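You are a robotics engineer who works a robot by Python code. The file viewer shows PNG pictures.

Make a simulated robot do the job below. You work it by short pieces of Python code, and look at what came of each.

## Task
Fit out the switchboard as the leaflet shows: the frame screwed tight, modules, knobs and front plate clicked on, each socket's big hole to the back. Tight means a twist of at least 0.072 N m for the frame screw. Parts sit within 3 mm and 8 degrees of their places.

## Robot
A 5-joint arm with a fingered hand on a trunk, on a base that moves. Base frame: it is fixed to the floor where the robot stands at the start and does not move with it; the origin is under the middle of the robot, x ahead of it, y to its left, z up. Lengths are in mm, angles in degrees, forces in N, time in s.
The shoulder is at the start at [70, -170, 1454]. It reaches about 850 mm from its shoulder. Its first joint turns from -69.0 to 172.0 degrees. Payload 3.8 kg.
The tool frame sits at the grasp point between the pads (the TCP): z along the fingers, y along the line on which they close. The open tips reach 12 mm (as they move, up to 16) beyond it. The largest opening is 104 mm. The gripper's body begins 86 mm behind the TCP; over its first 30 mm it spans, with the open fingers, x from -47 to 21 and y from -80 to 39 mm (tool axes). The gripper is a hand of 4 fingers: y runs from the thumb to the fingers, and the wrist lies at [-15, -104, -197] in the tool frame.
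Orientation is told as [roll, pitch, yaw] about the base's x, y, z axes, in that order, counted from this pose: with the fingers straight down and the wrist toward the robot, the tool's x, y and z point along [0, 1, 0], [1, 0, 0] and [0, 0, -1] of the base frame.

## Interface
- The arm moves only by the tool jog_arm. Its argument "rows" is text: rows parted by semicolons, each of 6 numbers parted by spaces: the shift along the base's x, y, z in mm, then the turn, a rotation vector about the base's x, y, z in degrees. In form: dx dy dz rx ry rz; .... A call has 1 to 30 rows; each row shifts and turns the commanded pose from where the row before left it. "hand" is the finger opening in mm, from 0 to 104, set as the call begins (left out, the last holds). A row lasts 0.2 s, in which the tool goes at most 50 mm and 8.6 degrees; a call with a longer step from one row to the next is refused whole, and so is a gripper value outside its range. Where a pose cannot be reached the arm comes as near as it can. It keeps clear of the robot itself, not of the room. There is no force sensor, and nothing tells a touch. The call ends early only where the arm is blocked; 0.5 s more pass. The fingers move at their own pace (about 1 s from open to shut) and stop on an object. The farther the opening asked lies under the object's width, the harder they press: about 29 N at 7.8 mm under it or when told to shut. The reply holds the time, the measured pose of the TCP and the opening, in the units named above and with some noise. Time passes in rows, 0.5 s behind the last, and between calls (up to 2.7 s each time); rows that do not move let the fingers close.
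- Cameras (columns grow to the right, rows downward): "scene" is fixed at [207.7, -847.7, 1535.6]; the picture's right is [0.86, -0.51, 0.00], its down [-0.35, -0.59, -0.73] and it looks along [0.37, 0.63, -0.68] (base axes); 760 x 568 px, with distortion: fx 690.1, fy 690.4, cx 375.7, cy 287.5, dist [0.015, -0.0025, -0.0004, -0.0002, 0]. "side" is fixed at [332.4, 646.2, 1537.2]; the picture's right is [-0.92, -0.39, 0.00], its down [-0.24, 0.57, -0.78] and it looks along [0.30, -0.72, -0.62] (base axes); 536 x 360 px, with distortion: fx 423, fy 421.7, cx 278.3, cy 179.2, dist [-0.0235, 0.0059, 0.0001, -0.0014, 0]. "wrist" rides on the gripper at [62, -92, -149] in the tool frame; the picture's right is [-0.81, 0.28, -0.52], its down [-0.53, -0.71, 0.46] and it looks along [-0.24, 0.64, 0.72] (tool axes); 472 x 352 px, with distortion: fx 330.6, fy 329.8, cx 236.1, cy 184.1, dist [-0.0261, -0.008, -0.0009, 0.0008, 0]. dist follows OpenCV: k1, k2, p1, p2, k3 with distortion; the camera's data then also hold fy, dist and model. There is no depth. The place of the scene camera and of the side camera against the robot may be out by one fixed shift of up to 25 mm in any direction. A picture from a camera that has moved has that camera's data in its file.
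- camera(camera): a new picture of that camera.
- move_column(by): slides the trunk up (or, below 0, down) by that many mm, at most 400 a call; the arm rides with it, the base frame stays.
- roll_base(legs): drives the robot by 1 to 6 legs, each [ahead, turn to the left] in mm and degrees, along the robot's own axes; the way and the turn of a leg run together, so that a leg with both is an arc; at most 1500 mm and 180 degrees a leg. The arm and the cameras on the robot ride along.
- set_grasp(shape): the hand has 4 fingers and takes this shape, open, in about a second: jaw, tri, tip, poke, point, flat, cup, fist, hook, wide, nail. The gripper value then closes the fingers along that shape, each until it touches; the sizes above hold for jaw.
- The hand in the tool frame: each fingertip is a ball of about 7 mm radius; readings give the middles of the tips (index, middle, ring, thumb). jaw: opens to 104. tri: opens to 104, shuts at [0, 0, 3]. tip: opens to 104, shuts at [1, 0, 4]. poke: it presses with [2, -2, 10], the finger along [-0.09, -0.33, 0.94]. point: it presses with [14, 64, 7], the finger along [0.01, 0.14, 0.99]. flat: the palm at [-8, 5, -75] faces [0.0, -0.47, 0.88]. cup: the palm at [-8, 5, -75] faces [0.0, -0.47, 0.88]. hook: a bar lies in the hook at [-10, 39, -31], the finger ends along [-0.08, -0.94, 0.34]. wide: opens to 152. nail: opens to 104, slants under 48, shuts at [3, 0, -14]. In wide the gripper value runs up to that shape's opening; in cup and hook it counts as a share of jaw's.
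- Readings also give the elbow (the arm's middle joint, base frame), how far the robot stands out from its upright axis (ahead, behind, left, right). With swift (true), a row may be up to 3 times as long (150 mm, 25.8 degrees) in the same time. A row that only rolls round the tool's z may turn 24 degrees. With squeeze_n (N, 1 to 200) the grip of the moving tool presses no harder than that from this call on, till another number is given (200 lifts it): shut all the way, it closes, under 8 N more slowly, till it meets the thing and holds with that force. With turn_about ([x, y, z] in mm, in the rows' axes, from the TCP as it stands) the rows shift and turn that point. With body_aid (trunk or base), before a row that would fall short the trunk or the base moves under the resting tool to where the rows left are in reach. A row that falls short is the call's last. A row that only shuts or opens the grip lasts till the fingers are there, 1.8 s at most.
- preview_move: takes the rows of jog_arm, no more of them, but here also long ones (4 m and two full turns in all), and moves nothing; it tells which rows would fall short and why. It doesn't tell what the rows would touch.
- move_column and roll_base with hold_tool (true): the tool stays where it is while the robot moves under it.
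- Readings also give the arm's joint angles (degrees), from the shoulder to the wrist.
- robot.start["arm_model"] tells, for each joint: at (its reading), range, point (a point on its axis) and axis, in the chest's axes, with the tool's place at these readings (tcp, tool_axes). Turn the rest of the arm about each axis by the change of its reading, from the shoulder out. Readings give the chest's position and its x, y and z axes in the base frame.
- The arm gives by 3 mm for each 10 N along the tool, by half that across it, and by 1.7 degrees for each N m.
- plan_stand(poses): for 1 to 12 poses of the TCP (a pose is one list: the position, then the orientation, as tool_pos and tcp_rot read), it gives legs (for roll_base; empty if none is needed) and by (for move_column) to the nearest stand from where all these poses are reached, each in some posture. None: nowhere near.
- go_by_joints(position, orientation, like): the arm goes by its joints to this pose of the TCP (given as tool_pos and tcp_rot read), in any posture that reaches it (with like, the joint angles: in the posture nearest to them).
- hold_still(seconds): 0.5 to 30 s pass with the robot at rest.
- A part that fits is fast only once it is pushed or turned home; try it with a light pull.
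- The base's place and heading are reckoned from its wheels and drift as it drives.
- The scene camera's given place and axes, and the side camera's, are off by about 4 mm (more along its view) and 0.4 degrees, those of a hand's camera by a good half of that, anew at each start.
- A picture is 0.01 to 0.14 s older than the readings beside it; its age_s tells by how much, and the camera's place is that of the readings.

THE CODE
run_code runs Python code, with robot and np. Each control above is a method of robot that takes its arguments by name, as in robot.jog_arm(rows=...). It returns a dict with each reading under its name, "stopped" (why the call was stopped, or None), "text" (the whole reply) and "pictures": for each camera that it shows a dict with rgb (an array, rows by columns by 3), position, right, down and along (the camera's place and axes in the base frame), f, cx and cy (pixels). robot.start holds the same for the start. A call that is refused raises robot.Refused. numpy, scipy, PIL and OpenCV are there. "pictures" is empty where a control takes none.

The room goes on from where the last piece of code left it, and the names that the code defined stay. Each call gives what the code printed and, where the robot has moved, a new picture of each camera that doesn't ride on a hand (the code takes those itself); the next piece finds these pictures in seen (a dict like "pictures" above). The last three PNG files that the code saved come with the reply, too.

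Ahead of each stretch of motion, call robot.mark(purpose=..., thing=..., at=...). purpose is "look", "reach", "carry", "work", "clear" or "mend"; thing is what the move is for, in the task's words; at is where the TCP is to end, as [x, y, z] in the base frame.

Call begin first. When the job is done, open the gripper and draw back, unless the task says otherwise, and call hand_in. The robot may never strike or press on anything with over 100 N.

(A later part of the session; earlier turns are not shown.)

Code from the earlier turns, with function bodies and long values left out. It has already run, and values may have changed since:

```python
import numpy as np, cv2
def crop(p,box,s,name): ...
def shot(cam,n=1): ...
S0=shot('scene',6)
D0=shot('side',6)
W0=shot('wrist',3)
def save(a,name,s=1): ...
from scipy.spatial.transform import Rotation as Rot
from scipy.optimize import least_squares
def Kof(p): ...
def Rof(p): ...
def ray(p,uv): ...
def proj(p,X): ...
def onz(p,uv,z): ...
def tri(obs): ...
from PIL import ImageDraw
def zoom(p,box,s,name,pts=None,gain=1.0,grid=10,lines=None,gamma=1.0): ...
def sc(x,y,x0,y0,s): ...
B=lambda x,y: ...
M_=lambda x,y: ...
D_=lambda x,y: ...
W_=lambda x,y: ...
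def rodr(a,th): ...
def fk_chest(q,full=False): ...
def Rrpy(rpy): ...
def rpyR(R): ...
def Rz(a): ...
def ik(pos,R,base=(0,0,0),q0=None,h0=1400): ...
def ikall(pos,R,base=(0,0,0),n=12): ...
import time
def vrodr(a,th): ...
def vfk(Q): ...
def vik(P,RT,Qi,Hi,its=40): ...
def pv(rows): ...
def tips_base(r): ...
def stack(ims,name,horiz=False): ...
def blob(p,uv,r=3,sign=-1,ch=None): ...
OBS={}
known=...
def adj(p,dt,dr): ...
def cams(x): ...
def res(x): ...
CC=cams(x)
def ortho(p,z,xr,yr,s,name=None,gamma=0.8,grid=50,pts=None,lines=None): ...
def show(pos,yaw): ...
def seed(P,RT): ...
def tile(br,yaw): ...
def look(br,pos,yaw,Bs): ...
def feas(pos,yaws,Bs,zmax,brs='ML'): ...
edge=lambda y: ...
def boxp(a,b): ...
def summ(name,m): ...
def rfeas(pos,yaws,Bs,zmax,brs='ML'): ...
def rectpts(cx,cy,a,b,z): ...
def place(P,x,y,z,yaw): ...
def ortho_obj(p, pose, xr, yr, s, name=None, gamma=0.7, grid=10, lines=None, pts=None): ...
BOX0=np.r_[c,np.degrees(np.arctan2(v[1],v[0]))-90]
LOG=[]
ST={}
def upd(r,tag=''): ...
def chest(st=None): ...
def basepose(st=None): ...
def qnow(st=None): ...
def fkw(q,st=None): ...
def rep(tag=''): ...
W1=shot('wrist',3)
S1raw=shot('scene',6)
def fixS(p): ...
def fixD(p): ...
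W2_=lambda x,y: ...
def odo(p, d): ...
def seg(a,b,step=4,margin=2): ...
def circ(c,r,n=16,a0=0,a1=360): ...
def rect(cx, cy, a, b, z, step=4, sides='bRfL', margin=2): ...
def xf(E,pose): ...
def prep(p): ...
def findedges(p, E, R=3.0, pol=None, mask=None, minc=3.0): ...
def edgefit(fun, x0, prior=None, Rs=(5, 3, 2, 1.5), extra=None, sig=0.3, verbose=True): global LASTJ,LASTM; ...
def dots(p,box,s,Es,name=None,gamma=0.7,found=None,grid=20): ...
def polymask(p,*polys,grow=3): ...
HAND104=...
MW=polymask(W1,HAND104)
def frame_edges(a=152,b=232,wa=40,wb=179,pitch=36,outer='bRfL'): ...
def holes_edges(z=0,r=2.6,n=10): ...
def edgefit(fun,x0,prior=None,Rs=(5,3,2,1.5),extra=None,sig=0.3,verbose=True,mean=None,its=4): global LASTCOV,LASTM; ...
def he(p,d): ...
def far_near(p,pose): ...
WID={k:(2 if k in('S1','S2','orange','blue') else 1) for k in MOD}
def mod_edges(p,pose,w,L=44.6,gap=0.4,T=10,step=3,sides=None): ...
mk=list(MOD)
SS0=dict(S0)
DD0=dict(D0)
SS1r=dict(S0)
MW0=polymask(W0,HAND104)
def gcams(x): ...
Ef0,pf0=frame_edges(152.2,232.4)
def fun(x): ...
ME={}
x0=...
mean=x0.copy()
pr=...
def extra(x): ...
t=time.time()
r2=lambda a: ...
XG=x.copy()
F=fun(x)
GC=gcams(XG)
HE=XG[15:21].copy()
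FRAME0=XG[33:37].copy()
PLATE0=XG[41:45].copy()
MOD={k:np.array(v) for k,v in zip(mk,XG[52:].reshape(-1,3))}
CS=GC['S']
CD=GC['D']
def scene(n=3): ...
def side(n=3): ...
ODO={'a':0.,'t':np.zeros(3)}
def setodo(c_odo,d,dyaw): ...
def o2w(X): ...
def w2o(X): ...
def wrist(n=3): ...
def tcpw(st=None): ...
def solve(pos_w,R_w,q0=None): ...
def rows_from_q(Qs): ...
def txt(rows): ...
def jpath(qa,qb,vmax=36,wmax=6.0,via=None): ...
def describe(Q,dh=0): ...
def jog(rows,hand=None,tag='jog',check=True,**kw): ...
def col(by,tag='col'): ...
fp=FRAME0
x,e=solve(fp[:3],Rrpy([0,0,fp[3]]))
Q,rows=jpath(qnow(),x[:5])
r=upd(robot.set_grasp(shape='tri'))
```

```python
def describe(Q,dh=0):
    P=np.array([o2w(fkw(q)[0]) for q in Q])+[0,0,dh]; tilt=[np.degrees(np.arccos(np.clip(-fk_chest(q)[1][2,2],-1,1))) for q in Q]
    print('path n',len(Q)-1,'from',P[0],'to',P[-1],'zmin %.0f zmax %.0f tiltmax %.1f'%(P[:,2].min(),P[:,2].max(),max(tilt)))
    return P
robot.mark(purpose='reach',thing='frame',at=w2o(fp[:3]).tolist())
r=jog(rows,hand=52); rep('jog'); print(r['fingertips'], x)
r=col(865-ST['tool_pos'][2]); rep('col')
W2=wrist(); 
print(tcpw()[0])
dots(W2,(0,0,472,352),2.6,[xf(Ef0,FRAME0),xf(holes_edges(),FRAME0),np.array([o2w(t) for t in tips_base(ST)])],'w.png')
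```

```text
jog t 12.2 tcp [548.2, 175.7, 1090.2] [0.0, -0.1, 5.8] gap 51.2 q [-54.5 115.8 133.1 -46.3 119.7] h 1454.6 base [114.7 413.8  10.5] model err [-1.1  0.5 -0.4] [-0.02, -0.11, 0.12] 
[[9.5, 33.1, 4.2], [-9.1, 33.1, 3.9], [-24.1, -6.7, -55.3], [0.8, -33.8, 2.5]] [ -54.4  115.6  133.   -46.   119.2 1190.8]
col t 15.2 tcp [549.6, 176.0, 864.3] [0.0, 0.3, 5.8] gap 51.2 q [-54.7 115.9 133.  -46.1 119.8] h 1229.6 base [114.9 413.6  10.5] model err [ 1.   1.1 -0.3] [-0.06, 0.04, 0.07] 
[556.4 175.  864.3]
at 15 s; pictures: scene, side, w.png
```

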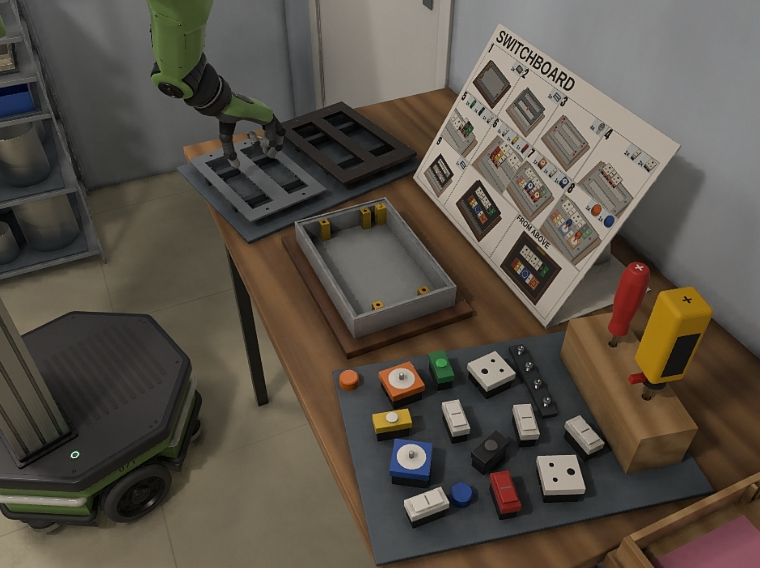

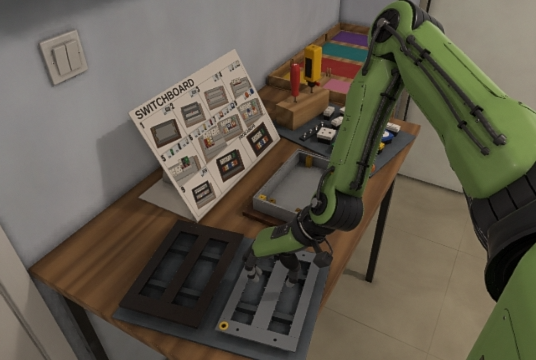

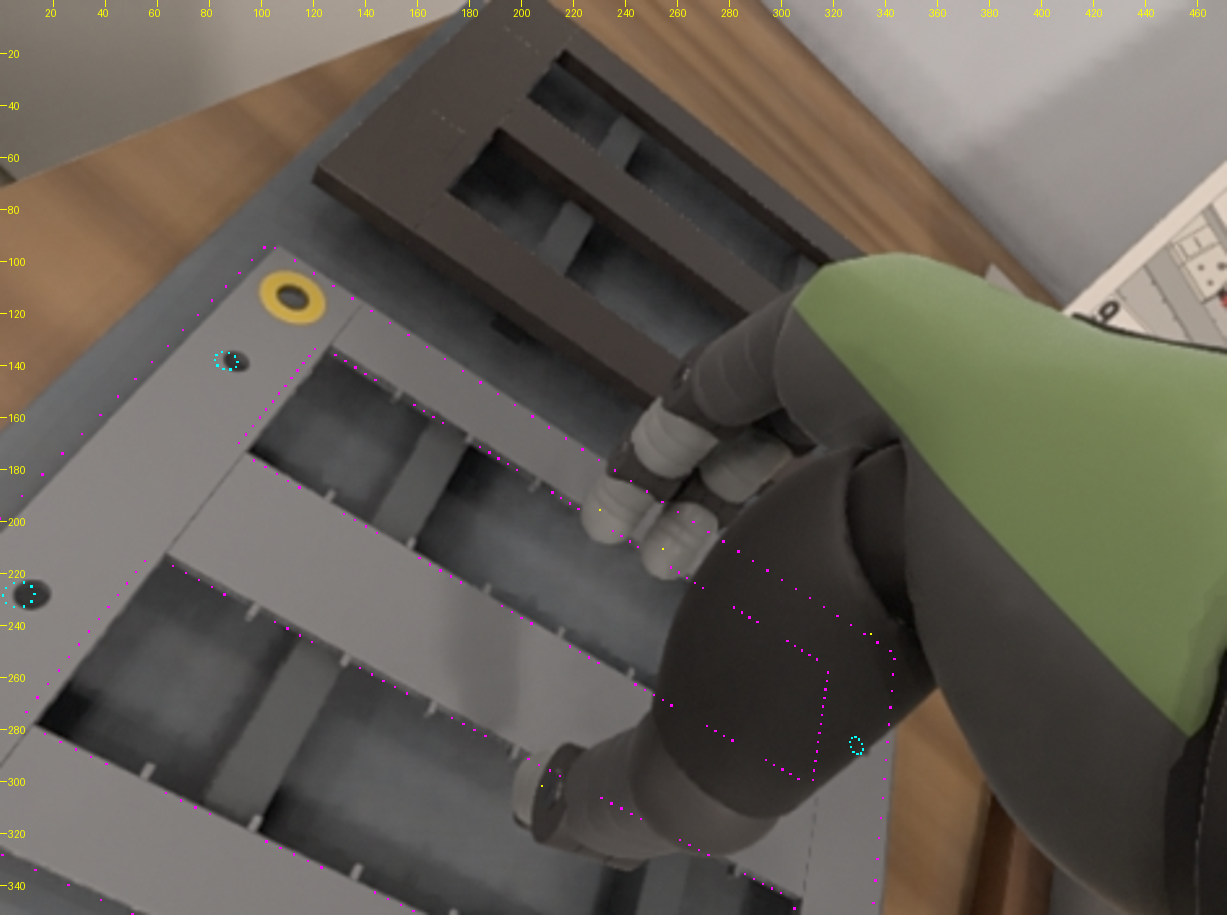

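```python
for p,st in ((W0,LOG[0][1]),(W1,LOG[1][1]),(W2['raw'],W2['st'])):
    R=Rrpy(st['tcp_rot']); print(r2(R.T@(np.array(p['position'])-st['tool_pos'])),np.round(Rof(p)@R,4).tolist())
print(ST['fingertips'])
zoom(W2,(180,140,300,340),7,'a.png',gamma=0.6)
HAND52=[(220,197),(232,180),(243,158),(262,135),(305,108),(320,96),(355,96),(412,118),(472,130),(472,352),(400,352),(358,268),(295,318),(275,330),(235,336),(195,318),(197,292),(215,283),(248,270),(255,225),(240,212)]
M52=polymask(W2,HAND52)
def ring_edges(): return np.vstack([circ((63.3,104,0),3.5,10)])
def fun(x): return [(W2,xf(Ef0,x),pf0,M52),(W2,xf(holes_edges(),x),-1,M52)]
x=edgefit(fun,np.r_[FRAME0,0,0],[10,10,10,3,1,1],Rs=(7,4,2,1.5)); print(r2(x),r2(x[:4]-FRAME0),r2(np.sqrt(np.diag(LASTCOV))))
ortho_obj(W2,x[:4],(-80,80),(-40,125),7,'b.png')
```

```text
[61.1, -93.4, -149.0] [[-0.8104, 0.274, -0.5179], [-0.5322, -0.7138, 0.4552], [-0.2449, 0.6445, 0.7243]]
[61.28, -91.75, -149.03] [[-0.8095, 0.2758, -0.5182], [-0.5348, -0.7108, 0.457], [-0.2423, 0.6471, 0.7229]]
[59.57, -93.44, -149.41] [[-0.8109, 0.2721, -0.5181], [-0.5316, -0.7126, 0.4577], [-0.2446, 0.6466, 0.7226]]
[[9.5, 33.1, 4.2], [-9.1, 33.1, 3.9], [-24.1, -6.7, -55.3], [0.8, -33.8, 2.5]]
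fit [(148, 117), (18, 8)]
[557.09, 171.41, 826.99, 6.11, 0.13, -0.48] [0.56, -2.24, 0.27, -0.12] [0.06, 0.06, 0.14, 0.03, 0.07, 0.12]
at 15 s; pictures: a.png, b.png
```

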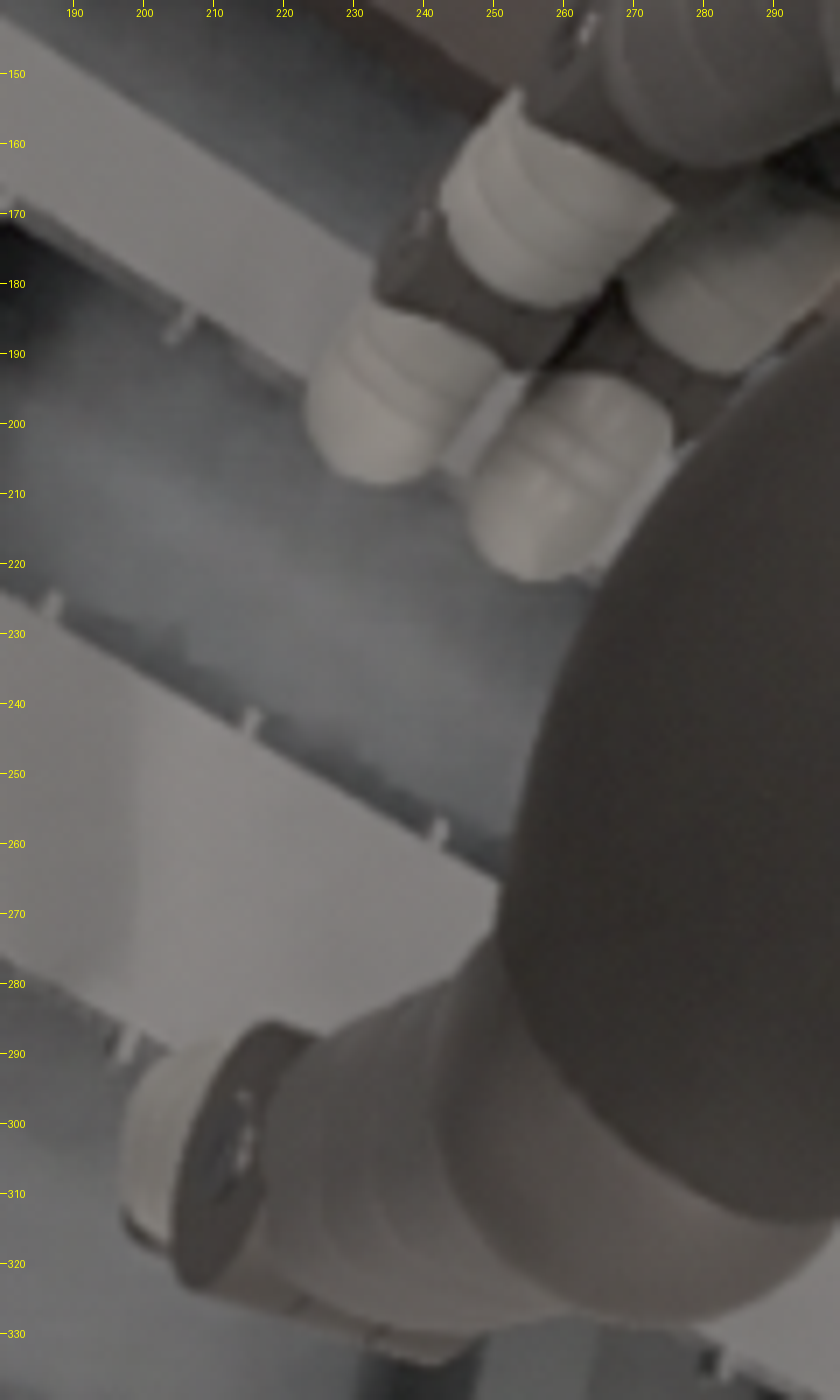

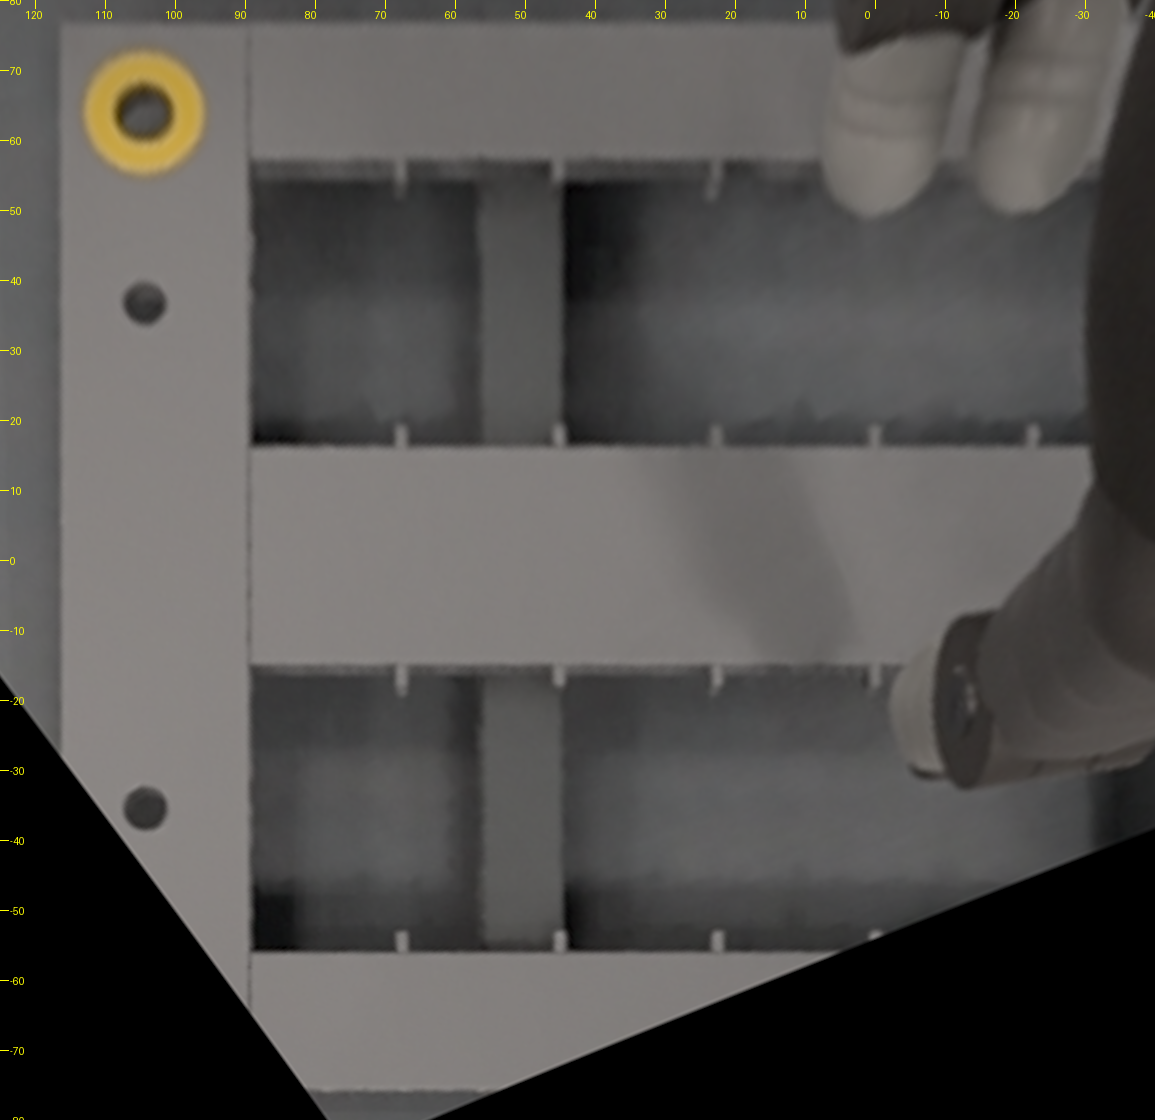

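```python
NOMP=np.array([61.8,-92.1,-149.]); 
Ms=[Rof(p)@Rrpy(st['tcp_rot']) for p,st in ((W0,LOG[0][1]),(W1,LOG[1][1]),(W2['raw'],W2['st']))]
u,s_,vt=np.linalg.svd(sum(Ms)); NOMR=u@vt   # rows: right, down, along in tool axes
def tool_meas(raw,st):
    # mean of the tool reading and the camera reading (odometry frame)
    Ra=Rrpy(st['tcp_rot']); Rb=Rof(raw).T@NOMR
    R=Rot.from_matrix(np.array([Ra,Rb])).mean().as_matrix()
    pb=np.array(raw['position'])-R@NOMP
    return 0.55*np.array(st['tool_pos'])+0.45*pb,R
def cam_at(p,tp,tR,h):
    q={k:v for k,v in p.items()}; Rc=Rot.from_rotvec(np.radians(h[3:6])).as_matrix()
    q['position']=tp+tR@(NOMP+h[:3]); q['right'],q['down'],q['along']=(tR@Rc@NOMR.T).T; return q
def rv(v): return Rot.from_rotvec(np.radians(v)).as_matrix()
def frame_model(p,pose,wa=41,wb=178.6,T=2.5,outer=True,teeth=True):
    c=Rz(pose[3]).T@(np.array(p['position'])-pose[:3]); E=[];P=[]
    for s in (1,-1):
        for sd,key in (('b',c[0]>s*36+wa/2),('f',c[0]<s*36-wa/2),('L',c[1]>wb/2),('R',c[1]<-wb/2)):
            e=rect(s*36,0,wa,wb,0 if key else -T,3,sd)      # hidden wall: top edge; seen wall: its lower edge
            if sd in 'bf': e=e[np.abs((e[:,1]+11.25)%22.5-11.25)>4.5]
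            if not key and sd in 'LR' and abs(c[1])<wb/2+60 and abs(c[1])>wb/2-60: continue
            E.append(e); P.append(-np.ones(len(e)))
    if outer:
        for sd,key in (('b',c[0]<76),('f',c[0]>-76),('L',c[1]<116),('R',c[1]>-116)):
            if key: e=rect(0,0,152.2,232.4,0,5,sd); E.append(e); P.append(np.zeros(len(e)))
    return np.vstack(E),np.concatenate(P)
TM=[tool_meas(W0,LOG[0][1]),tool_meas(W1,LOG[1][1]),tool_meas(W2['raw'],W2['st'])]
WI=[W0,W1,W2]; prep(W2)
def gcams2(x):
    C={'S':adj(SS0,x[0:3]+x[3:6],x[6:9]),'S1':adj(SS1r,x[0:3]+x[3:6],x[6:9]),'D':adj(DD0,x[0:3]+x[9:12],x[12:15])}
    n=x[88:106].reshape(3,6)
    for i,nm in enumerate(('W0','W','W2')):
        tp,tR=TM[i]; tp=tp+n[i,:3]; tR=rv(n[i,3:])@tR
        if i>0: c=np.array([550,0,0.]); tp=Rz(x[23])@(tp-c)+c+[x[21],x[22],0]; tR=Rz(x[23])@tR
        C[nm]=cam_at(WI[i],tp,tR,x[15:21])
    return C
FM={c:frame_model(p,FRAME0) for c,p in (('S',GC['S']),('D',GC['D']),('W',GC['W']),('W2',W2))}
def fun(x):
    C=gcams2(x); fp=x[33:37]; bp=x[37:41]; pp=x[41:45]; d=x[45:52]; out=[]
    for c in ('S','D','W','W2'):
        m={'W':MW,'W2':M52}.get(c)
        E,pl=FM[c]; E=E.copy(); E[:,2]*=x[24]/2.5
        k=(np.abs(E[:,4])>.5)&(np.abs(E[:,0])<60); E[k,0]+=np.sign(E[k,0])*np.sign(np.abs(E[k,0])-36)*(x[25]-41)/2
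        k=(np.abs(E[:,3])>.5)&(np.abs(E[:,1])<100); E[k,1]*=x[26]/178.6
        k=(np.abs(E[:,4])>.5)&(np.abs(E[:,0])>70); E[k,0]*=x[27]/152.2
        k=(np.abs(E[:,3])>.5)&(np.abs(E[:,1])>110); E[k,1]*=x[28]/232.4
        if c in 'SD': pl=np.where(E[:,2]<0,0,pl); keep=E[:,2]==0; E=E[keep]; pl=pl[keep]
        out.append((C[c],xf(E,fp),pl,m)); out.append((C[c],xf(holes_edges(0,x[29]),fp),-1,m))
        if c=='W2': continue
        out.append((C[c],xf(rect(0,0,160,240,0,5,{'S':'bLfR','D':'bR','W':'bLfR'}[c]),bp),1,m))
        if c!='D': out.append((C[c],xf(holes_edges(d[0],2.5),bp),-1,m))
        out.append((C[c],xf(rect(0,0,164,244,0,6,{'S':'bLfR','D':'bR','W':'bR'}[c])*[d[1]/164,d[2]/244,1,1,1,1],pp),0,m))
    for c in ('S1','W0'):
        E=np.vstack([ME[c][k]*[d[4]/44.6,(22.5*WID[k]-d[5])/(22.5*WID[k]-.4),d[6]/10,1,1,1]@np.kron(np.eye(2),Rz(x[52+3*i+2]).T)+[x[52+3*i],x[53+3*i],d[3],0,0,0] for i,k in enumerate(mk)])
        out.append((C[c],E,0,MW0 if c=='W0' else None))
    return out
def extra(x):
    C=gcams2(x); r=[]
    for k,(Xi,o) in known.items():
        for c,uv in o.items(): r.append((proj(C[c],Xi)[0]-uv)/1.2)
    ct=cam_at(W2,np.zeros(3),np.eye(3),x[15:21])
    r.append((proj(ct,[[9.5,33.1,4.2],[-9.1,33.1,3.9],[5.6,58.1,2.8]])-[[233.8,197.8],[257,211.7],[249.3,170.2]]).ravel()/0.8)
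    r.append((proj(ct,[.8,-33.8,2.5])[0]-[210.3,303])/[1,2.5])
    for k in ['leaf_br','redtop','yeltop','leaf_tl','leaf_tr']:
        X,e=tri([(C['S'],OBS[k]['S']),(C['D'],OBS[k]['D'])]); r.append((proj(C['S'],X)[0]-OBS[k]['S'])/0.7)
    return np.concatenate(r)
x0=np.r_[XG,np.zeros(18)]; x0[15:33]=[-1,-1,0,0,0,0,8,-2,.3,2.5,41,178.6,152.2,232.4,2.8,0,0,0]
mean=x0.copy(); mean[:24]=0
pr=np.r_[[15]*3,[4]*3,[.4]*3,[4]*3,[.4]*3,[2]*3,[.25]*3,[15,15,1],[1]*9,[20]*12,[2,2,2,10,1,1,2],[10]*36,np.tile([.5,.5,.3,.08,.08,.08],3)]
x=edgefit(fun,x0,pr,Rs=(4,3,2,1.5,1.2),extra=extra,mean=mean)
print(r2(x[:33].reshape(-1,3))); print(r2(x[33:45].reshape(-1,4)),r2(x[45:52])); print(r2(x[88:].reshape(3,6))); print(r2(extra(x)))
print('sd',r2(np.sqrt(np.diag(LASTCOV))[15:30])); XG2=x.copy()
```

```text
fit (2832, 2743)
[[8.73, 3.2, -12.08], [-2.84, 2.24, 0.32], [0.06, 0.22, 0.25], [3.46, -2.01, -1.18], [0.18, 0.06, 0.03], [0.3, -1.29, -0.43], [0.08, 0.11, 0.03], [8.91, -0.62, 0.46], [3.51, 41.01, 178.45], [152.01, 231.73, 2.94], [0.0, 0.0, 0.0]]
[[557.58, 172.75, 826.8, 6.18], [610.63, -148.7, 852.62, -6.03], [746.33, 193.1, 830.83, 6.14]] [-3.57, 165.99, 245.4, 835.84, 45.02, 0.64, 10.27]
[[0.03, 0.23, 0.02, 0.02, 0.02, 0.02], [0.32, -0.1, 0.13, -0.02, -0.0, -0.01], [-0.31, 0.1, -0.09, 0.02, -0.03, -0.02]]
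[0.19, -0.84, 0.03, -0.05, -0.55, -0.57, 0.25, 0.43, 0.52, -0.04, -0.97, -1.27, 0.11, 0.16, -0.04, 1.59, 1.01, 0.22, -1.13, 0.96, -0.38, 0.38, -0.11, 0.11, -0.14, 0.23, -0.78, 0.96]
sd [0.44, 0.6, 0.71, 0.07, 0.06, 0.11, 1.31, 0.78, 0.1, 0.19, 0.1, 0.22, 0.16, 0.14, 0.05]
at 15 s; pictures: none, as the robot has not moved
```

```python
GC=gcams2(XG2); HE=XG2[15:21].copy(); FRAME0=XG2[33:37].copy(); BOX=XG2[37:41].copy(); PLATE0=XG2[41:45].copy(); ZMOD=XG2[48]
MOD={k:np.array(v) for k,v in zip(mk,XG2[52:88].reshape(-1,3))}; CS=GC['S']; CD=GC['D']
setodo([550,0,0],np.array([XG2[21],XG2[22],0]),XG2[23])
def wrist(n=3):
    p=shot('wrist',n); tp,tR=tool_meas(p,ST); tp=o2w(tp); tR=Rz(ODO['a'])@tR
    q=cam_at(p,tp,tR,HE); q['tp']=tp; q['tR']=tR; q['st']=dict(ST); q.pop('r'); prep(q); return q
def moved(p,d):
    # the same picture with the tool shifted by d[:3] and turned by d[3:6] (world, about the TCP)
    tp=p['tp']+d[:3]; tR=rv(d[3:6])@p['tR']; q=cam_at(p,tp,tR,HE); q['tp']=tp; q['tR']=tR; return q
def yawof(R): return rpyR(R)[2]
def step_to(cur_p,cur_R,des_p,des_R):
    # joint step that takes the tool from a (vision) pose to a wanted one; returns joints and the column move left over
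    q=qnow(); xa,ea=solve(cur_p,cur_R,q); xb,eb=solve(des_p,des_R,xa[:5])
    return xa[:5],xb[:5],xb[5]-xa[5],max(ea,eb)
FE=None
def frame_model(p,pose,wa=41,wb=178.5,T=3.3,outer=True):
    c=Rz(pose[3]).T@(np.array(p['position'])-pose[:3]); E=[];P=[]
    for s in (1,-1):
        for sd,key in (('b',c[0]>s*36+wa/2),('f',c[0]<s*36-wa/2),('L',c[1]>wb/2),('R',c[1]<-wb/2)):
            e=rect(s*36,0,wa,wb,0 if key else -T,2.5,sd)
            if sd in 'bf': e=e[np.abs((e[:,1]+11.25)%22.5-11.25)>4.5]
            E.append(e); P.append(-np.ones(len(e)))
    if outer:
        for sd,key in (('b',c[0]<76),('f',c[0]>-76),('L',c[1]<116),('R',c[1]>-116)):
            if key: e=rect(0,0,152,231.8,0,4,sd); E.append(e); P.append(np.zeros(len(e)))
    e=np.vstack([holes_edges(0,2.95,12),circ((64,104,0),4,12)]); E.append(e); P.append(-np.ones(len(e)))
    return np.vstack(E),np.concatenate(P)
W2=wrist(); E,pl=frame_model(W2,FRAME0)
d=edgefit(lambda d:[(moved(W2,d),xf(E,FRAME0),pl,M52)],np.zeros(6),[3,3,1,.12,.12,.5]); W2m=moved(W2,d)
print(r2(d),W2m['tp'],rpyR(W2m['tR']))
des=place([[-1.2,-0.5,1.7]],*FRAME0)[0]; print(des)
qa,qb,dh,e=step_to(W2m['tp'],W2m['tR'],des,Rrpy([0,0,FRAME0[3]])); rows=rows_from_q([qa,qb]); print(r2(rows),dh,e)
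robot.mark(purpose='reach',thing='frame',at=w2o(des).tolist())
jog(rows); rep('fine'); col(dh); rep('down')
W3=wrist(); E,pl=frame_model(W3,FRAME0)
d=edgefit(lambda d:[(moved(W3,d),xf(E,FRAME0),pl,M52)],np.zeros(6),[3,3,1,.12,.12,.5]); W3m=moved(W3,d)
print(r2(d),W3m['tp'],rpyR(W3m['tR']))
dots(W3m,(0,0,472,352),2.6,[xf(E,FRAME0)],'w.png')
```

```text
fit [(216, 197)]
[-0.24, -0.19, -0.0, 0.13, 0.03, 0.06] [556.4 174.1 864.5] [0.1 0.3 6.3]
[556.4 172.1 828.5]
[[0.04, -1.97, -0.13, -0.12, -0.29, -0.1]] -35.887011018474595 0.002024671968485834
fine t 15.7 tcp [548.8, 173.0, 864.8] [0.0, -0.1, 5.7] gap 51.2 q [-54.4 115.2 132.8 -46.  119. ] h 1231.0 base [114.1 413.6  10.5] model err [-0.5 -0.2 -1.4] [0.04, -0.02, -0.05] 
down t 16.8 tcp [550.5, 172.6, 829.6] [0.1, -0.2, 5.8] gap 51.2 q [-54.3 114.9 132.8 -45.8 118.7] h 1195.3 base [115.6 415.3  10.5] model err [ 0.1 -2.4 -0.8] [0.03, -0.14, -0.05] 
fit [(204, 165)]
[0.12, -0.09, -0.84, 0.14, 0.06, 0.06] [557.4 172.  828.3] [ 0.2 -0.1  6.3]
at 17 s; pictures: scene, side, w.png
```

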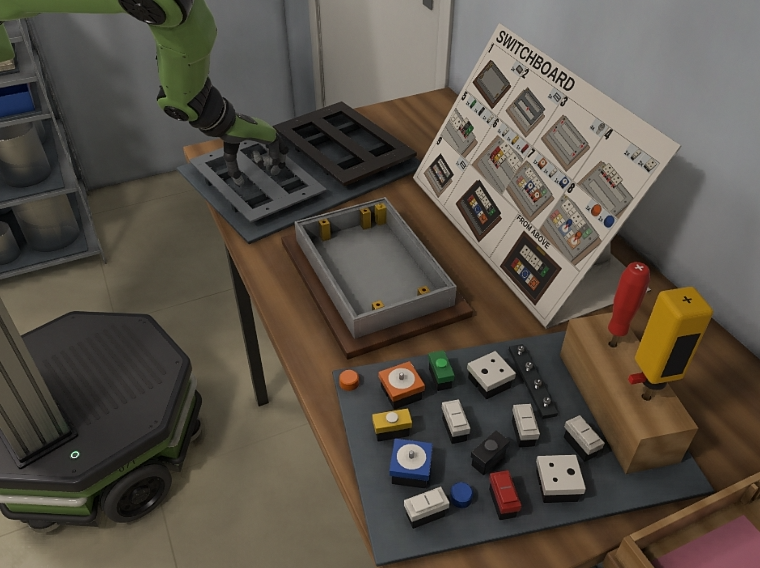

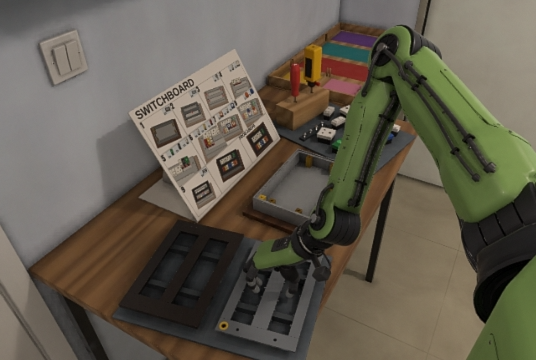

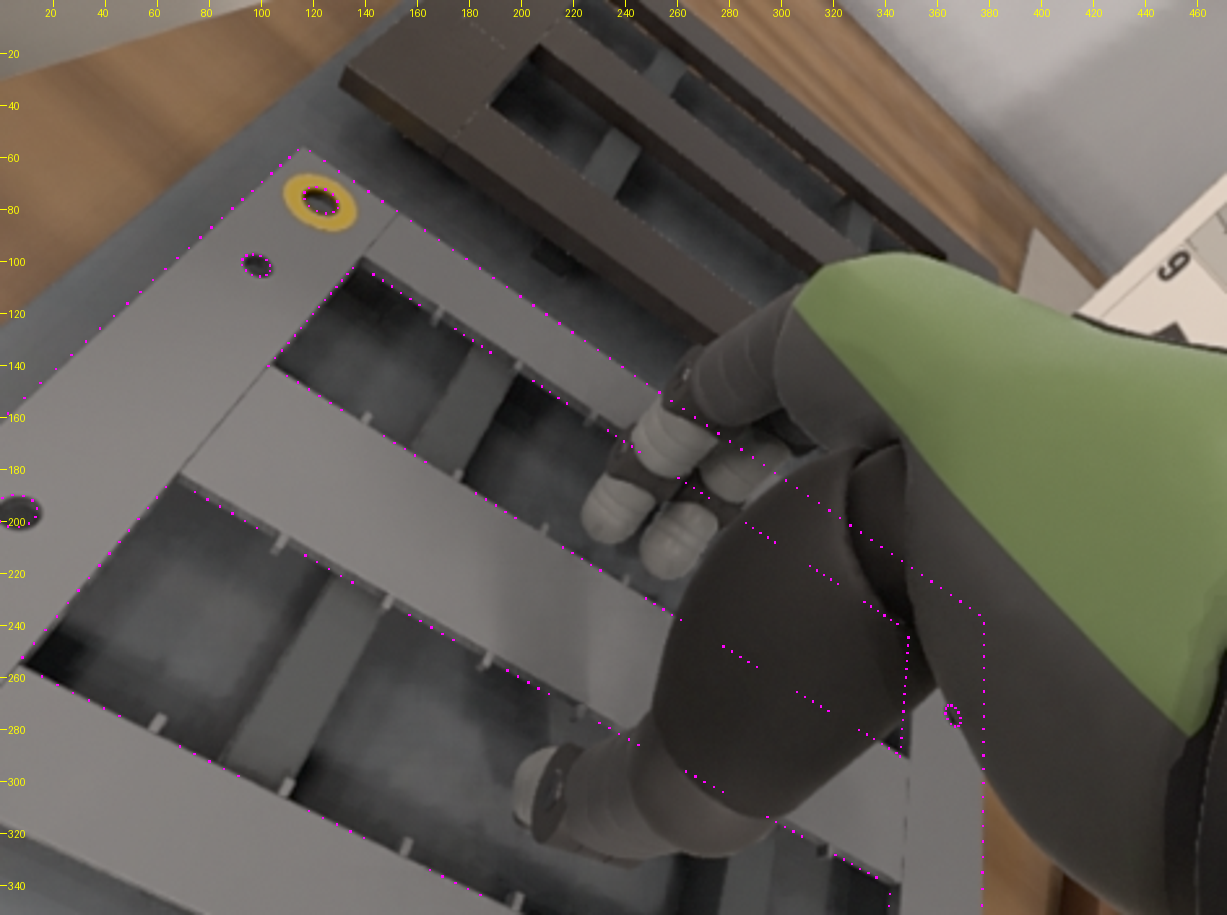

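```python
def grip(w,n=1,**kw):
    r=upd(robot.jog_arm(rows=';'.join(['0 0 0 0 0 0']*n),hand=float(w),**kw),'grip'); print('grip',w,'gap',r['finger_gap'],'tips',r['fingertips'],'t',r['clock']); return r
grip(20); rep()
W4=wrist()
robot.mark(purpose='carry',thing='frame',at=w2o([BOX[0],BOX[1],854]).tolist())
x,e=solve([BOX[0],BOX[1],854],Rrpy([0,0,BOX[3]])); print(x,e)
Q,rows=jpath(qnow(),x[:5]); P=describe(Q); print(P)
save(W4,'w.png',2)
```

```text
grip 20 gap 26.9 tips [[7.6, 20.8, 2.8], [-9.0, 20.8, 3.0], [-25.0, -7.0, -60.8], [-0.7, -21.7, 3.5]] t 18.1
 t 18.1 tcp [548.8, 172.6, 828.3] [0.0, -0.1, 5.7] gap 26.9 q [-54.4 115.  132.8 -46.  118.8] h 1195.3 base [115.9 415.   10.5] model err [-1.8 -1.6 -1.8] [0.05, -0.05, -0.04] 
[ -55.2   95.3   71.2    8.6  109.1 1263.5] 0.0030880451300084764
path n 12 from [558.1 173.6 830.1] to [ 610.6 -148.6  785.5] zmin 783 zmax 830 tiltmax 0.5
[[ 558.1  173.6  830.1]
 [ 568.8  160.4  823.8]
 [ 581.6  142.3  816.4]
 [ 595.2  119.4  808.7]
 [ 608.2   92.1  801.4]
 [ 619.2   61.   794.9]
 [ 627.2   27.3  789.8]
 [ 631.6   -7.7  786.2]
 [ 632.1  -42.4  784. ]
 [ 629.3  -75.3  783.2]
 [ 623.8 -104.8  783.5]
 [ 617.1 -129.6  784.4]
 [ 610.6 -148.6  785.5]]
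at 18 s; pictures: scene, side, w.png
```

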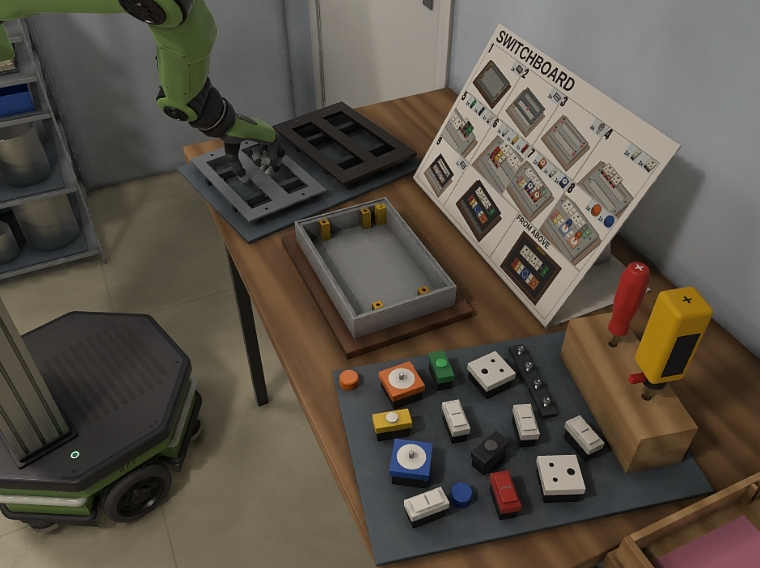

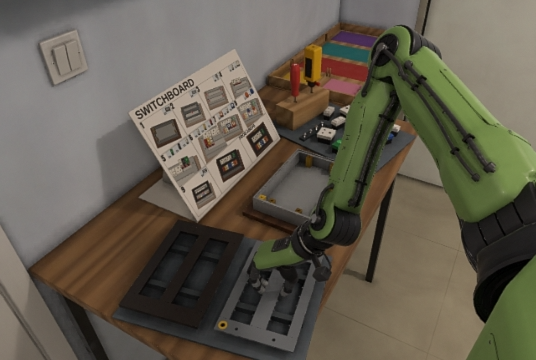

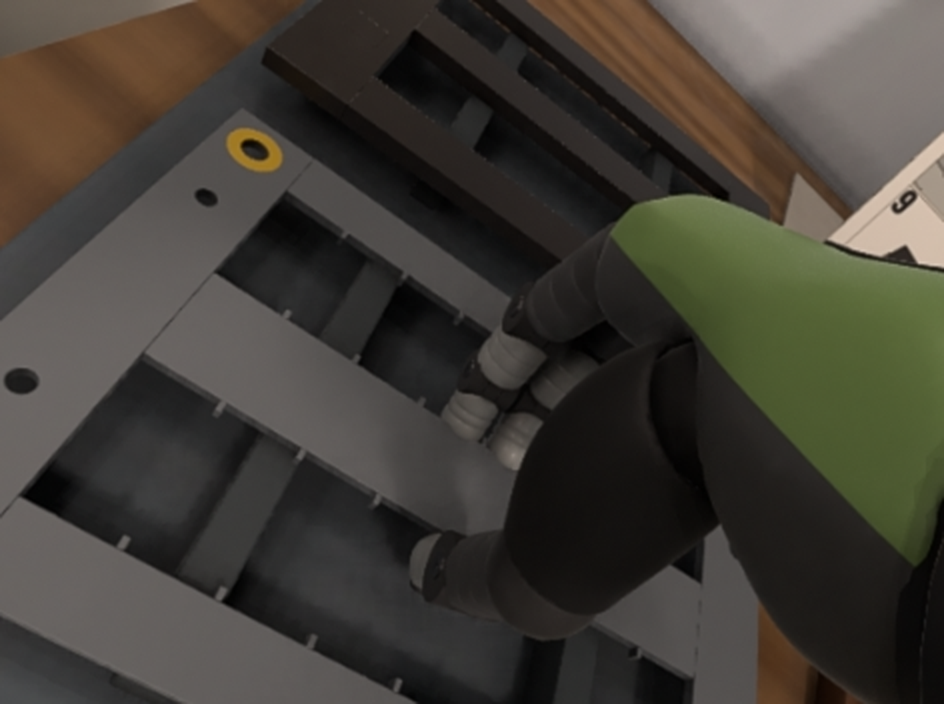

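```python
col(105); rep('up')
W5=wrist()
HAND27=[(219,205),(228,182),(238,168),(252,150),(305,108),(320,96),(355,96),(412,118),(472,130),(472,352),(400,352),(358,268),(295,312),(275,322),(250,315),(205,298),(203,270),(215,262),(248,262),(255,237),(238,224)]
M27=polymask(W5,HAND27)
x0=np.r_[W5['tp']+[1,0.5,-1.7],FRAME0[3],0,0]
E,pl=frame_model(W5,x0)
xh=edgefit(lambda x:[(W5,xf(E,x),pl,M27)],x0,[10,10,5,5,5,5],Rs=(10,6,3,2,1.5)); print(r2(xh),r2(xh[:3]-W5['tp']),r2(rpyR(W5['tR'])))
dots(W5,(0,0,472,352),2.2,[xf(E,xh)],'w.png')
```

```text
up t 19.8 tcp [548.7, 172.4, 933.5] [0.1, -0.3, 5.8] gap 26.1 q [-54.1 114.3 132.9 -46.  118.1] h 1297.4 base [116.  412.9  10.5] model err [-1.8  0.4  0.9] [0.05, -0.03, 0.01] 
fit [(190, 141)]
[557.87, 172.28, 931.9, 8.48, 0.24, 0.48] [1.45, 0.75, -0.67] [0.06, -0.24, 6.23]
at 20 s; pictures: scene, side, w.png
```

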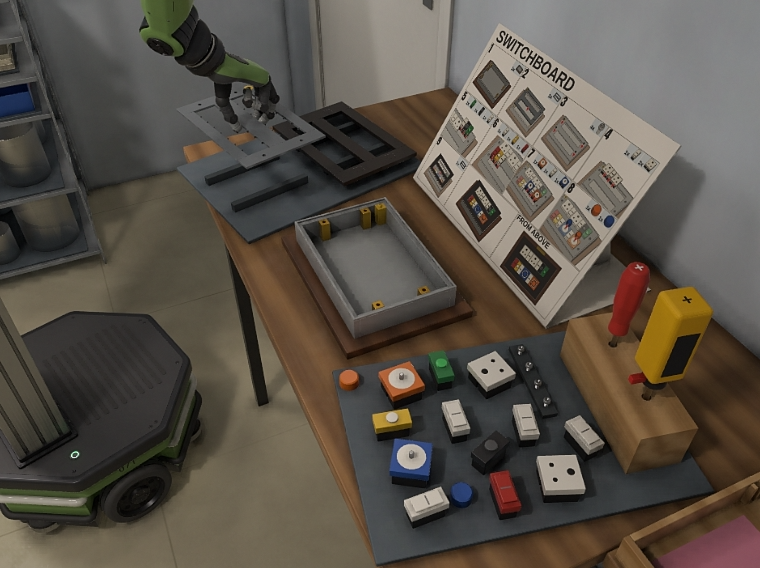

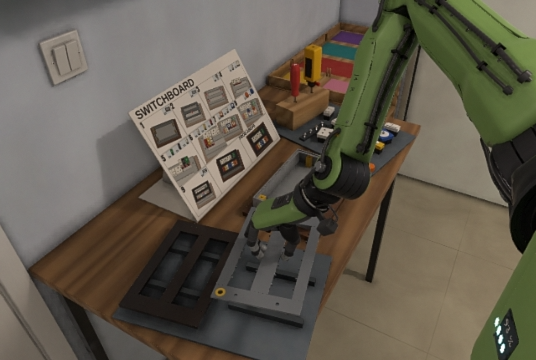

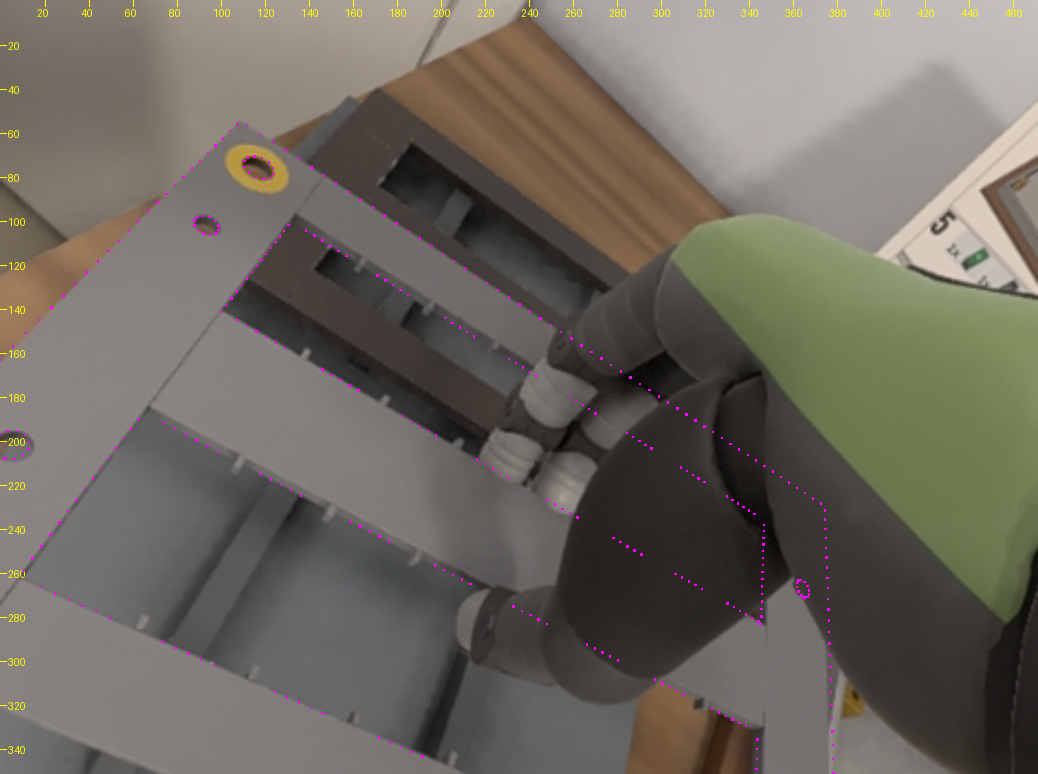

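```python
def poseR(x): return Rz(x[3])@(rv([x[4],x[5],0]) if len(x)>4 else np.eye(3))
def inhand(p,x): return p['tR'].T@(x[:3]-p['tp']),p['tR'].T@poseR(x)
def tool_for(ih,pos,R): tR=R@ih[1].T; return np.array(pos,float)-tR@ih[0],tR
def part_at(tp,tR,ih):
    R=tR@ih[1]; yaw=np.degrees(np.arctan2(R[1,0],R[0,0])); t=np.degrees(Rot.from_matrix(Rz(-yaw)@R).as_rotvec())
    return np.r_[tp+tR@ih[0],yaw+t[2],t[0],t[1]]
IH=inhand(W5,xh)
dp,dR=tool_for(IH,BOX[:3],Rz(BOX[3])); print(dp,rpyR(dR))
qa,qb,dh,e=step_to(W5['tp'],W5['tR'],dp,dR); Q,rows=jpath(qa,qb,vmax=30); describe(Q); print(dh,e)
jog(rows); rep('over')
col(dh+12); rep('hover')
W6=wrist(); S6=scene(4); D6=side(3)
x0=part_at(W6['tp'],W6['tR'],IH); print(r2(x0))
Eb=rect(0,0,160,240,0,4)
dots(W6,(0,0,472,352),2.6,[xf(E,x0),xf(Eb,BOX)],'w.png')
dots(S6,(280,150,480,350),6,[xf(E,x0),xf(Eb,BOX)],'a.png')
```

```text
[ 609.  -149.1  853.3] [-0.2 -0.7 -8.3]
path n 15 from [556.3 171.7 932.4] to [ 608.9 -148.8  882.7] zmin 882 zmax 932 tiltmax 1.0
-29.710588020387377 0.006964366555149257
over t 23.3 tcp [598.6, -148.3, 885.2] [-0.3, -0.8, -8.7] gap 26.1 q [-54.7  94.5  72.8   5.3 109.9] h 1297.7 base [115.8 412.9  10.5] model err [-1.4  1.4  0.9] [-0.09, 0.1, 0.07] 
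hover t 24.3 tcp [598.6, -148.2, 867.7] [-0.4, -0.8, -8.7] gap 25.7 q [-54.7  94.6  72.9   5.2 109.9] h 1281.4 base [114.5 413.3  10.5] model err [-0.9  0.6 -0.9] [-0.11, 0.13, -0.01] 
[610.54, -148.48, 867.29, -5.99, -0.2, -0.03]
at 24 s; pictures: scene, side, w.png, a.png
```

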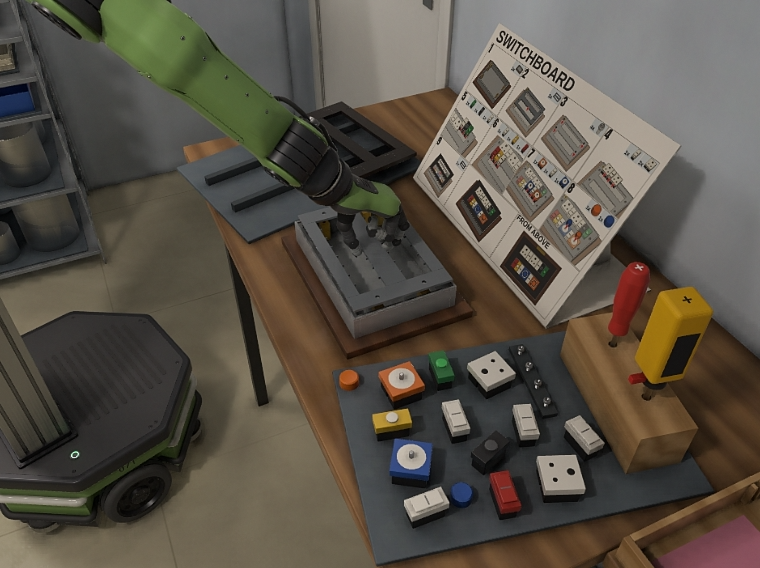

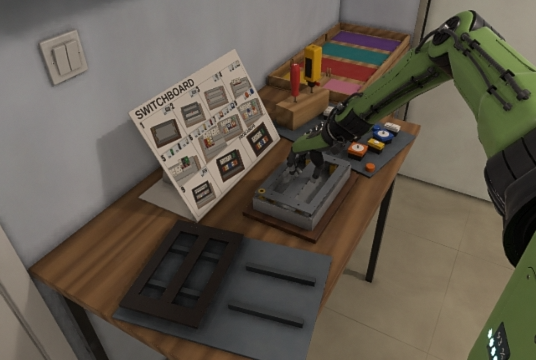

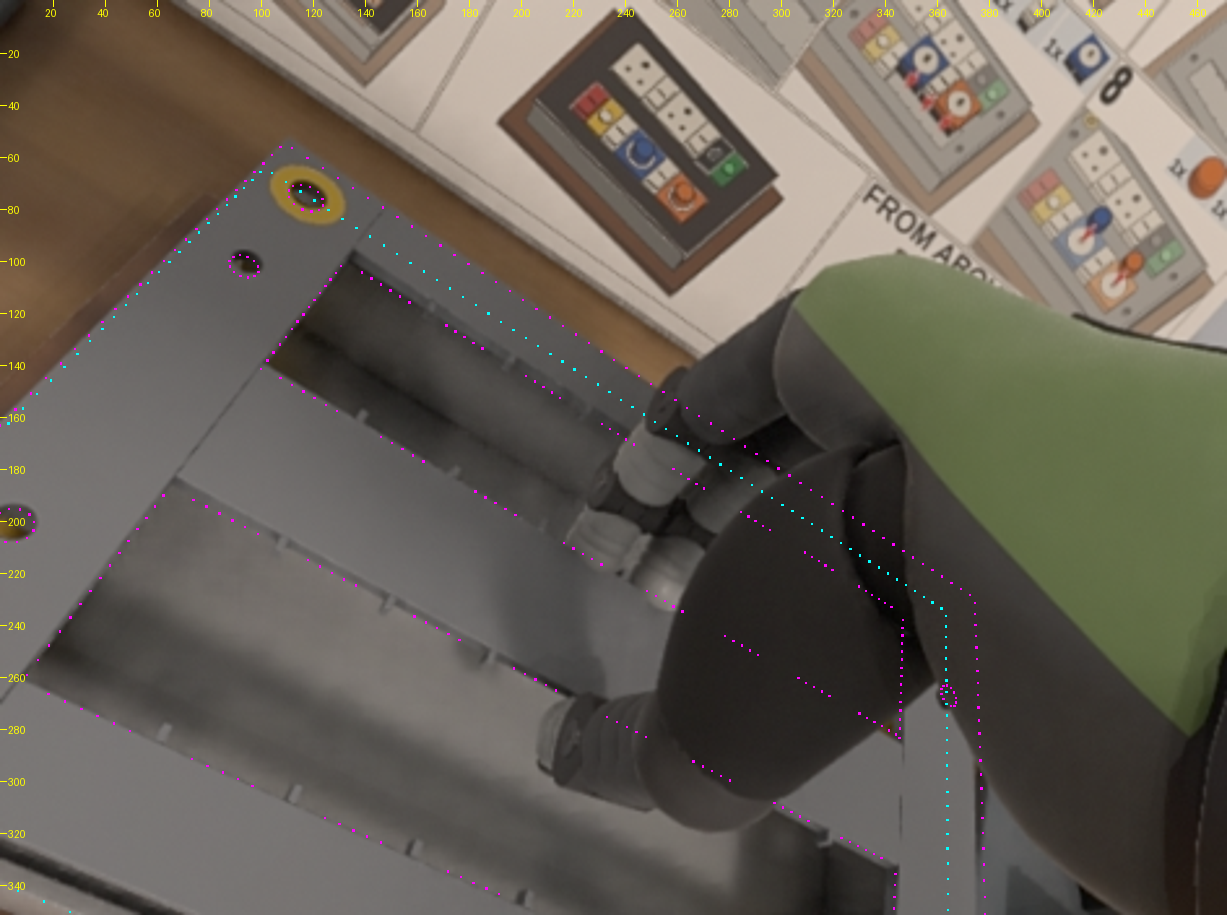

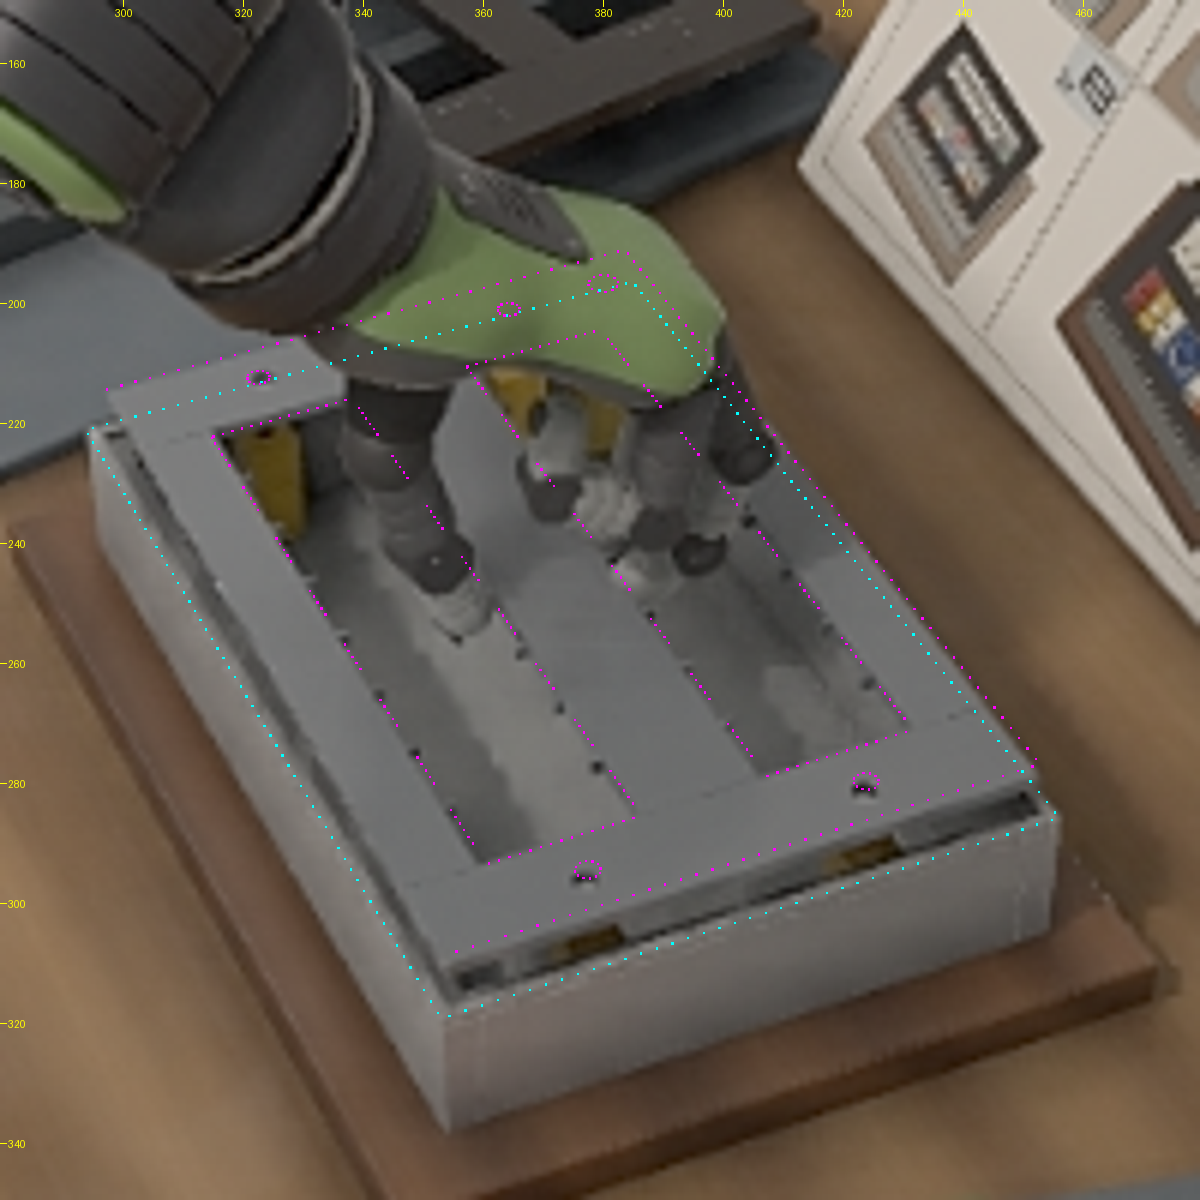

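```python
MS=polymask(S6,[(280,150),(420,150),(410,230),(400,250),(380,252),(365,232),(355,212),(362,255),(350,258),(335,230),(335,205),(280,200)],grow=2)
def Dz(): return dots(D6,(240,130,370,240),8,[xf(ED,xx[:6])],None)
ES,pS=frame_model(S6,x0); ED,pD=frame_model(D6,x0); EW,pW=frame_model(W6,x0)
k=ES[:,2]==0; ES,pS=ES[k],pS[k]; k=ED[:,2]==0; ED,pD=ED[k],pD[k]
MD=polymask(D6,[(283,130),(370,100),(370,140),(330,165),(325,182),(305,182),(285,175)],grow=2)
def fun(x): return [(S6,xf(ES,x[:6]),pS,MS),(D6,xf(ED,x[:6]),pD,MD),(moved(W6,x[6:]),xf(EW,x[:6]),pW,M27)]
xx=edgefit(fun,np.r_[x0,np.zeros(6)],[3,3,3,1,2,2,1,1,.6,.1,.1,.15],Rs=(3,2,1.5,1.2)); print(r2(xx),r2(xx[:4]-BOX),r2(np.sqrt(np.diag(LASTCOV))[:6]))
stack([dots(S6,(285,195,465,325),6,[xf(ES,xx[:6])]),Dz()],'a.png')
```

```text
fit [(159, 151), (137, 132), (177, 153)]
[610.95, -148.83, 865.57, -6.54, 0.61, -0.74, 0.72, -0.26, -1.1, -0.15, -0.03, -0.3] [0.32, -0.13, 12.95, -0.5] [0.08, 0.12, 0.11, 0.05, 0.06, 0.07]
at 24 s; pictures: a.png
```

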